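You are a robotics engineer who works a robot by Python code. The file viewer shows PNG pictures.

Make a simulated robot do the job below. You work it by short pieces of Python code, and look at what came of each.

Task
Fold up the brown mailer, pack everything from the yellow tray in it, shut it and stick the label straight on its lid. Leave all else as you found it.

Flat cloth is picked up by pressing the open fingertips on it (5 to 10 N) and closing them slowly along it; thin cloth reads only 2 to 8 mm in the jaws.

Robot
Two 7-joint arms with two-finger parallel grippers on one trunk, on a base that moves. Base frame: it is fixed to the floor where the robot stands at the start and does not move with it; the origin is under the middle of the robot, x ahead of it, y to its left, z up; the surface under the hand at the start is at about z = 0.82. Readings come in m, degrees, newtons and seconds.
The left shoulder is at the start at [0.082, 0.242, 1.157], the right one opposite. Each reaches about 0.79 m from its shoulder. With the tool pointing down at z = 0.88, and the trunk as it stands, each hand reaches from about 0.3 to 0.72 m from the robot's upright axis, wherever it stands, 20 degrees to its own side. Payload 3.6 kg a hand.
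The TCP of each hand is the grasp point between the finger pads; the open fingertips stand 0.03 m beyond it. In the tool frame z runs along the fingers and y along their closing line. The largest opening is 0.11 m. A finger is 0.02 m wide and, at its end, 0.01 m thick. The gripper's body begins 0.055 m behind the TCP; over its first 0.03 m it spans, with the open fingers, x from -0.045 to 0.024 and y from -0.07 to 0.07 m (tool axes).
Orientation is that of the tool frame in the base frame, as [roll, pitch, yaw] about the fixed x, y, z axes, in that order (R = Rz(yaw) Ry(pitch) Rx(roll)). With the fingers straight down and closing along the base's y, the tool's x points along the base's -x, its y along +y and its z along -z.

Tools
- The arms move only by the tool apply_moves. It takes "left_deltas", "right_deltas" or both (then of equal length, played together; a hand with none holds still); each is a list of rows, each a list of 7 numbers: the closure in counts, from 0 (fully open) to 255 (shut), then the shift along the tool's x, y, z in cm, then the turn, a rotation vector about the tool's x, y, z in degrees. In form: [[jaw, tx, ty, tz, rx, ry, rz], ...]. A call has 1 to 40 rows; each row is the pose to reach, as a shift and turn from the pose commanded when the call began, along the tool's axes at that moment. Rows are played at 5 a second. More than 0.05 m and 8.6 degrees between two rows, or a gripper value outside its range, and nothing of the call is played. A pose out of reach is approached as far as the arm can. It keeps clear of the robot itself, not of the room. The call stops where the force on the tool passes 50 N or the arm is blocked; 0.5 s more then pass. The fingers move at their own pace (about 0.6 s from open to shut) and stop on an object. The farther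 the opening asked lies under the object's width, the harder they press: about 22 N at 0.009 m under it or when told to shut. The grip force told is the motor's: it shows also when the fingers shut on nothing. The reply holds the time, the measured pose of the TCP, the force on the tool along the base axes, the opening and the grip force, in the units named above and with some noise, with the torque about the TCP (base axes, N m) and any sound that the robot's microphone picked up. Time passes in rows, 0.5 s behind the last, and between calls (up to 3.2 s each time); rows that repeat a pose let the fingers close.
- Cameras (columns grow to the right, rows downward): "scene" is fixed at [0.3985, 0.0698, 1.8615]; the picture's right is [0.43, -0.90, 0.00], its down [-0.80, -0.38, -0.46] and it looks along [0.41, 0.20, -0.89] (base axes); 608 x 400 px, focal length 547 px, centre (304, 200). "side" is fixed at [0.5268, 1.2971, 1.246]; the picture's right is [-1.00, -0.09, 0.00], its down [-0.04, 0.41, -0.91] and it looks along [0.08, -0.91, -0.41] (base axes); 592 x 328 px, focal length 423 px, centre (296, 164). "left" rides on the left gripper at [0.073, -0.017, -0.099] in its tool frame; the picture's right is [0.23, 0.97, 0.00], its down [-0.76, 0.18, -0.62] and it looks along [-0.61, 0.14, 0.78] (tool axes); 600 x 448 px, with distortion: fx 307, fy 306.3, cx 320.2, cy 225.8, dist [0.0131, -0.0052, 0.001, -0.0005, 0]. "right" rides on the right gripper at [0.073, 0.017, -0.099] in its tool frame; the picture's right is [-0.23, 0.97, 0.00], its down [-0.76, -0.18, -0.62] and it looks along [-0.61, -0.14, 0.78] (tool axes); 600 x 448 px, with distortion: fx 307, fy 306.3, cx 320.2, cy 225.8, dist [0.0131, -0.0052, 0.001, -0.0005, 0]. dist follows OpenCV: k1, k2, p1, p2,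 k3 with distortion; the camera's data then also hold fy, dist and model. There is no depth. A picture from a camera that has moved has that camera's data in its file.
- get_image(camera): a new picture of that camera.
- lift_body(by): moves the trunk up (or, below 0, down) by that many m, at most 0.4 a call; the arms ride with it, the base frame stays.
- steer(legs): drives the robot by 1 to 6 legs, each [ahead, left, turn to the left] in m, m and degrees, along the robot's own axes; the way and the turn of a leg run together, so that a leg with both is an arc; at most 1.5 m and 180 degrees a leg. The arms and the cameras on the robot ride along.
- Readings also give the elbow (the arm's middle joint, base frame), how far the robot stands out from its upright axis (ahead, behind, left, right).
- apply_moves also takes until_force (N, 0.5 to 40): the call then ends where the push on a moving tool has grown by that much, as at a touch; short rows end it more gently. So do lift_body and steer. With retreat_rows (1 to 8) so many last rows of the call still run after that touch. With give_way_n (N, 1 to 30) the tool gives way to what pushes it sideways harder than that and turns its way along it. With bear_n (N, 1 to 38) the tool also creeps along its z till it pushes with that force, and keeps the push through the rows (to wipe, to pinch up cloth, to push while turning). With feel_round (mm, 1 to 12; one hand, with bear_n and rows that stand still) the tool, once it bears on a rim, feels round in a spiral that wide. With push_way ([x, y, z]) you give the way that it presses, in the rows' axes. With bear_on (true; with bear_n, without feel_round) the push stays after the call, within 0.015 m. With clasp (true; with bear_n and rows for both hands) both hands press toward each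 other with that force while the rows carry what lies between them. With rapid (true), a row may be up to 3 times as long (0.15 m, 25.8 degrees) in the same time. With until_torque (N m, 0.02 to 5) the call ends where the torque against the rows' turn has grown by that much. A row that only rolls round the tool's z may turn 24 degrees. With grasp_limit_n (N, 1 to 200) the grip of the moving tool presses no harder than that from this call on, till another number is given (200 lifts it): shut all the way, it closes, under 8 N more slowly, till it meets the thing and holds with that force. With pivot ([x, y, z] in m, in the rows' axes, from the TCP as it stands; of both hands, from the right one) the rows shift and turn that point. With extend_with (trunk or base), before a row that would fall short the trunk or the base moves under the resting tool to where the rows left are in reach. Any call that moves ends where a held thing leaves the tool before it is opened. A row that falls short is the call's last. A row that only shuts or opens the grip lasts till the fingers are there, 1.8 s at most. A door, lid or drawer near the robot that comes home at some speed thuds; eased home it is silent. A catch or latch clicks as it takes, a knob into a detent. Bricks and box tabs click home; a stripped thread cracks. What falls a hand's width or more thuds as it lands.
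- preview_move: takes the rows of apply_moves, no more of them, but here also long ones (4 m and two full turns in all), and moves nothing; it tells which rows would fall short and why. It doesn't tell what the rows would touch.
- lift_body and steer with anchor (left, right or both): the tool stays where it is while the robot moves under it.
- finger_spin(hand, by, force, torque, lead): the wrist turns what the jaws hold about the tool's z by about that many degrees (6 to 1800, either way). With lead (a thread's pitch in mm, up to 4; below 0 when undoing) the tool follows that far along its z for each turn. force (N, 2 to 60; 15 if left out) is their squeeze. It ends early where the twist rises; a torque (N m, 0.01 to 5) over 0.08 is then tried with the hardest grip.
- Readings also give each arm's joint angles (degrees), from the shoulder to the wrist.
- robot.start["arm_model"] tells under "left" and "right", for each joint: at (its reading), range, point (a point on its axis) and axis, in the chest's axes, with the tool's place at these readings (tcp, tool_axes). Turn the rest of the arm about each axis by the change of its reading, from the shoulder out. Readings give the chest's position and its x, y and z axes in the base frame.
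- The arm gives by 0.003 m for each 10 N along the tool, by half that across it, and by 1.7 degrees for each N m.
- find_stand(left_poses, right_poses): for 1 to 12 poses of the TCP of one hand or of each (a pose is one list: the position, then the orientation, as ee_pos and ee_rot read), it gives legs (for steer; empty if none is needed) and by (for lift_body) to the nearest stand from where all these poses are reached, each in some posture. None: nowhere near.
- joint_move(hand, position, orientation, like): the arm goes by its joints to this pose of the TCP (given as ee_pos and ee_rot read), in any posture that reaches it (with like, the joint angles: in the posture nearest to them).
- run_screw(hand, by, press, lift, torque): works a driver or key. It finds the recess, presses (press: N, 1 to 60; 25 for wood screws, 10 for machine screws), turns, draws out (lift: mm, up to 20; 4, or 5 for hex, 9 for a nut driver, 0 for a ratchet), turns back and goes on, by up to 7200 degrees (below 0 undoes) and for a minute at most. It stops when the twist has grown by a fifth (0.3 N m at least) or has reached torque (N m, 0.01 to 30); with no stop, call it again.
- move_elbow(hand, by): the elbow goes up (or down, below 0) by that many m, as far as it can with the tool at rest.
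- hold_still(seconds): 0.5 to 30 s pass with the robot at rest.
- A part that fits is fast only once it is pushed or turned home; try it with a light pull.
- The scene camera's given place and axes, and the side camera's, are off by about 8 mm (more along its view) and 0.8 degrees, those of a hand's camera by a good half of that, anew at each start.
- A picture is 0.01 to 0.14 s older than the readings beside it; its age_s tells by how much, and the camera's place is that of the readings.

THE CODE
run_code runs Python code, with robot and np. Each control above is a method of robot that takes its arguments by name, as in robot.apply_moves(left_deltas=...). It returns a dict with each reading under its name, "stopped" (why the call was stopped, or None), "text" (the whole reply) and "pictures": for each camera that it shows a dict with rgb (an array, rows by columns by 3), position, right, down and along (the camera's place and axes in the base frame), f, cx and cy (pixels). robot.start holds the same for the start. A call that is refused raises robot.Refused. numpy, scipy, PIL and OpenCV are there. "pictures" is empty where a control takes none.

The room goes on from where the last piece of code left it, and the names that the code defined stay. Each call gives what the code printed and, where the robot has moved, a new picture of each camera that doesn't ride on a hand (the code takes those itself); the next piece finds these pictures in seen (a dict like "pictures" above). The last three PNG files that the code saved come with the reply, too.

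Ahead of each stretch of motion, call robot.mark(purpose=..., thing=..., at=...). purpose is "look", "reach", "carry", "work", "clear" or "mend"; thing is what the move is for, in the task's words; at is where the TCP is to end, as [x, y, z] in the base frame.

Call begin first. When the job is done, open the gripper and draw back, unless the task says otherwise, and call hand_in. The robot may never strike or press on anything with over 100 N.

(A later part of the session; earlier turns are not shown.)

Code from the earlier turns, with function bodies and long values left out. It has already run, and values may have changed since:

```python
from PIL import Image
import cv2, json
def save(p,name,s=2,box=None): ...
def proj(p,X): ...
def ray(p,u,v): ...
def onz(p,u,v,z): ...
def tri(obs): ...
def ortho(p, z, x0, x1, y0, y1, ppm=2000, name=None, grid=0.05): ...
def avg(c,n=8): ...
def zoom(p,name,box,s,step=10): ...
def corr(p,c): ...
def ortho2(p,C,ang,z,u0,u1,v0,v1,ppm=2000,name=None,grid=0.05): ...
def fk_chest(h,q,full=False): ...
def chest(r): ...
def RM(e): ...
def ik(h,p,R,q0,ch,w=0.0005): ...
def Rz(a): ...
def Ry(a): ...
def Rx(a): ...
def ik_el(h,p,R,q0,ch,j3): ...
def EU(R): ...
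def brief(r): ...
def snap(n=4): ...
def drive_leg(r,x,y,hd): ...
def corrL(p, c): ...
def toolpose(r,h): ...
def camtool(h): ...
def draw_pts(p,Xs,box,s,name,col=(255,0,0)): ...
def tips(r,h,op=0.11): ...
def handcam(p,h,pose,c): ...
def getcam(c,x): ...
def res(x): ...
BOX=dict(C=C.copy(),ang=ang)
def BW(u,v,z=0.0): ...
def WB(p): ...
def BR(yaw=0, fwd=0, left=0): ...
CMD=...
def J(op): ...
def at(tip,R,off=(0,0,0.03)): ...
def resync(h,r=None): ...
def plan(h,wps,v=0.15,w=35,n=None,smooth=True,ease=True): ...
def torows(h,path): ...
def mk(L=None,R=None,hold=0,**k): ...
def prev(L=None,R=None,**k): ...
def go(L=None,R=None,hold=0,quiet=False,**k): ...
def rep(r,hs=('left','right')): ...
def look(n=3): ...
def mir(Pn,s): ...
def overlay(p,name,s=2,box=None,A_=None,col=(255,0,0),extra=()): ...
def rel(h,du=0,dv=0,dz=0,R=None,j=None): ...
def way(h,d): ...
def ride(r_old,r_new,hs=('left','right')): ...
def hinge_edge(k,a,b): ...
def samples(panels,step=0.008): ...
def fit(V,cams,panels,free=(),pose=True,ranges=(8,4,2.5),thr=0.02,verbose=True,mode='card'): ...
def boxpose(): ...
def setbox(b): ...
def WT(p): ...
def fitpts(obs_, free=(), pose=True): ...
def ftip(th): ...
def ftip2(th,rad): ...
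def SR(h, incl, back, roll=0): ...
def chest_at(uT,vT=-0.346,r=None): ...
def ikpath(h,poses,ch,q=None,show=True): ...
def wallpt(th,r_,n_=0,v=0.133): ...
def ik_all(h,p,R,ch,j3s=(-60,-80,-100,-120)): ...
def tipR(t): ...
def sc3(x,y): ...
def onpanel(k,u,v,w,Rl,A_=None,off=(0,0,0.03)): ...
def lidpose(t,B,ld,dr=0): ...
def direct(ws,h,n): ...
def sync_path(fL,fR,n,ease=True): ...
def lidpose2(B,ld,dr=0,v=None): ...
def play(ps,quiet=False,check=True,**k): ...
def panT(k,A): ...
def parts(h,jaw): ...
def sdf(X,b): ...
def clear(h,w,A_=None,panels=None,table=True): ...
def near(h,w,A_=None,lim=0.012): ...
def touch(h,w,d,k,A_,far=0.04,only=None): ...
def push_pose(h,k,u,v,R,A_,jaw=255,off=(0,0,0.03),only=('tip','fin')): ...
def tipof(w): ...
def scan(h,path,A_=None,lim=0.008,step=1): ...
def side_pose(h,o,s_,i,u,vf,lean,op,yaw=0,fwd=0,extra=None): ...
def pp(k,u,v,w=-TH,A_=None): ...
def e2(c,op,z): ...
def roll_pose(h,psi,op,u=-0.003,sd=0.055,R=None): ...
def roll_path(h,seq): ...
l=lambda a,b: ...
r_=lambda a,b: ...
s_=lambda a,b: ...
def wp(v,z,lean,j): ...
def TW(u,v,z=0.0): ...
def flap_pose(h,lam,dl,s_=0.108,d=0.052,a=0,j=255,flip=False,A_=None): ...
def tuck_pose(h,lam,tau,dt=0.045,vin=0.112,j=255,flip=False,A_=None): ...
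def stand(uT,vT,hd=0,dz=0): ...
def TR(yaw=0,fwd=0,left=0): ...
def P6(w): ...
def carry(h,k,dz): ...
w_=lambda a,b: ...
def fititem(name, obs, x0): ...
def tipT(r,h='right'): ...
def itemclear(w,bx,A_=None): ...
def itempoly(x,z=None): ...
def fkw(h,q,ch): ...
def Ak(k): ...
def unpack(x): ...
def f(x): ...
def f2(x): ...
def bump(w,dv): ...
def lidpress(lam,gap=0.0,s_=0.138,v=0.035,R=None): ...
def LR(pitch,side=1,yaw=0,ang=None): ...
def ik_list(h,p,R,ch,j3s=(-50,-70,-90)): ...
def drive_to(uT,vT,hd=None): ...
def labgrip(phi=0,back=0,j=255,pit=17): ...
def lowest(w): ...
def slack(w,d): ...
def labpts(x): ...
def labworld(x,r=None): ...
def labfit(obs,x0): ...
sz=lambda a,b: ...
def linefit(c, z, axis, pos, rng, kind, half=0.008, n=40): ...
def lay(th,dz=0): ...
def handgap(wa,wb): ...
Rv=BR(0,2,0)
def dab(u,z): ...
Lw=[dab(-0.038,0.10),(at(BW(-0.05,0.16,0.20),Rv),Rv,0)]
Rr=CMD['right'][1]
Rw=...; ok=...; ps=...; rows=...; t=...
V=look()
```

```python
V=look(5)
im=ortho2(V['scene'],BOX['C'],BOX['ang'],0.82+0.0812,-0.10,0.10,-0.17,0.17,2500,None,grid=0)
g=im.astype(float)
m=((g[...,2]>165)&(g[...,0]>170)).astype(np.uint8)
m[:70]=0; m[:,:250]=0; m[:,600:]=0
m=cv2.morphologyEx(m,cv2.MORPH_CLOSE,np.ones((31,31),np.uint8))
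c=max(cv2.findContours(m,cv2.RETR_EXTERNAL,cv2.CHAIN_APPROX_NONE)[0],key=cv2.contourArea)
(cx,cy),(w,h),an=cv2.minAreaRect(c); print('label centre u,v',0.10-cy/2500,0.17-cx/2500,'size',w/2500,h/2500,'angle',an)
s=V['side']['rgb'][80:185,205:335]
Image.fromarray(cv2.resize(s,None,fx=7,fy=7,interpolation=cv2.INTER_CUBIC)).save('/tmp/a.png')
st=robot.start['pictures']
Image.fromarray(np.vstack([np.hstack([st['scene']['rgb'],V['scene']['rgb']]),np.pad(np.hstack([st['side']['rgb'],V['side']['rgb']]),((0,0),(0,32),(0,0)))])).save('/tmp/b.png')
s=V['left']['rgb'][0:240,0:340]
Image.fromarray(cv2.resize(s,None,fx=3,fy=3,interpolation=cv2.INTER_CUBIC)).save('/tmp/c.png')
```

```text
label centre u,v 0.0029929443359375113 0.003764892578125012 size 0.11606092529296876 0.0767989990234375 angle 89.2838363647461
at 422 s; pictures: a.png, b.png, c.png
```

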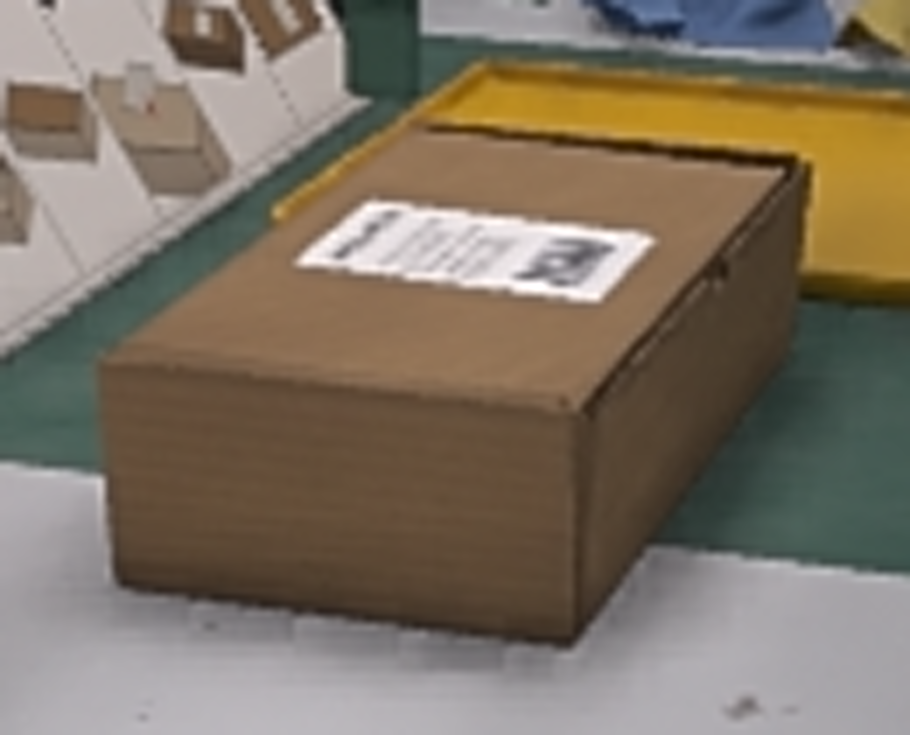

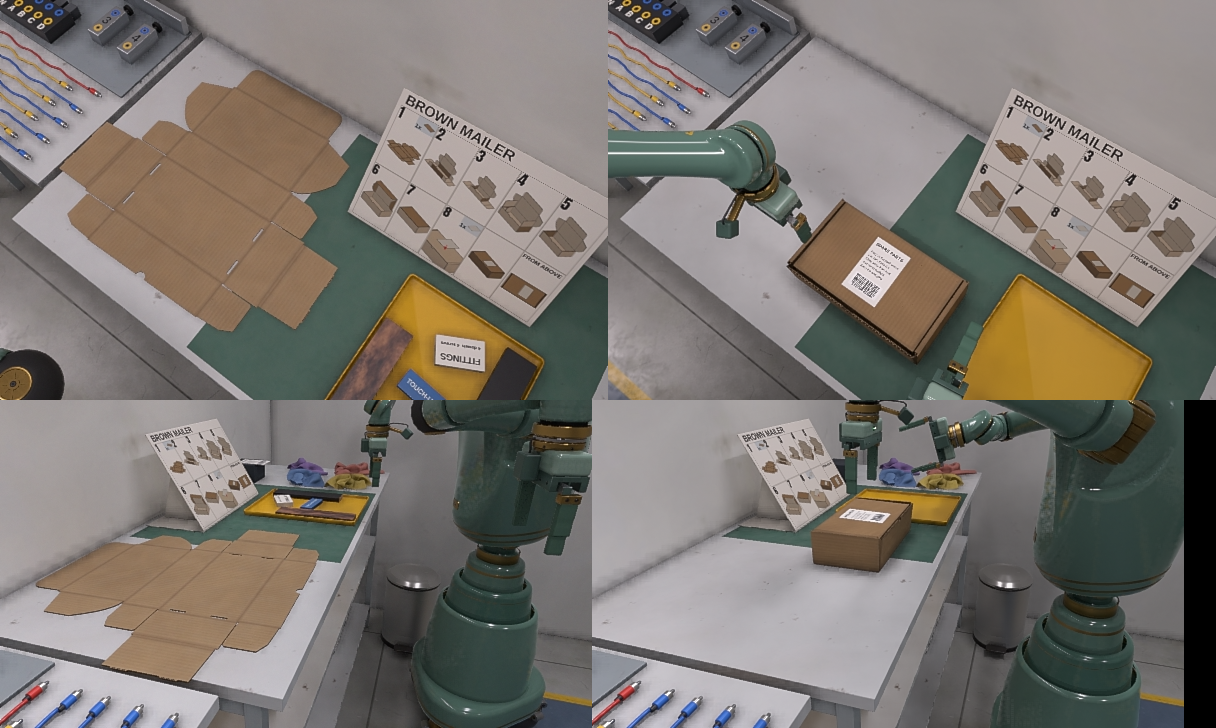

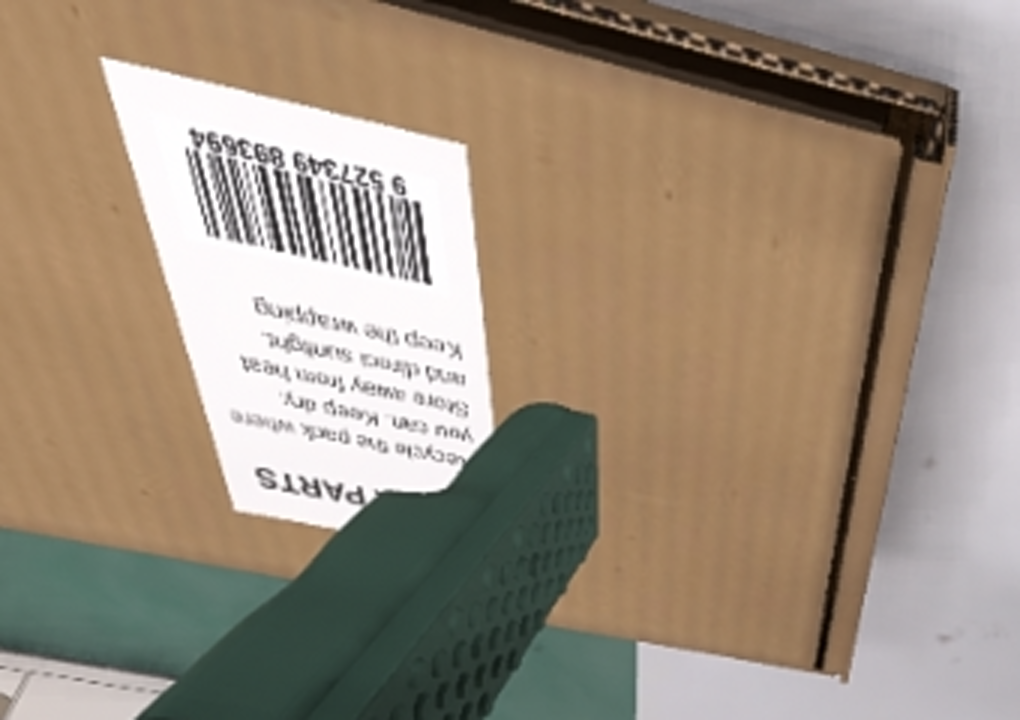

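Request:
hand_in()

```text
Handed in.
```

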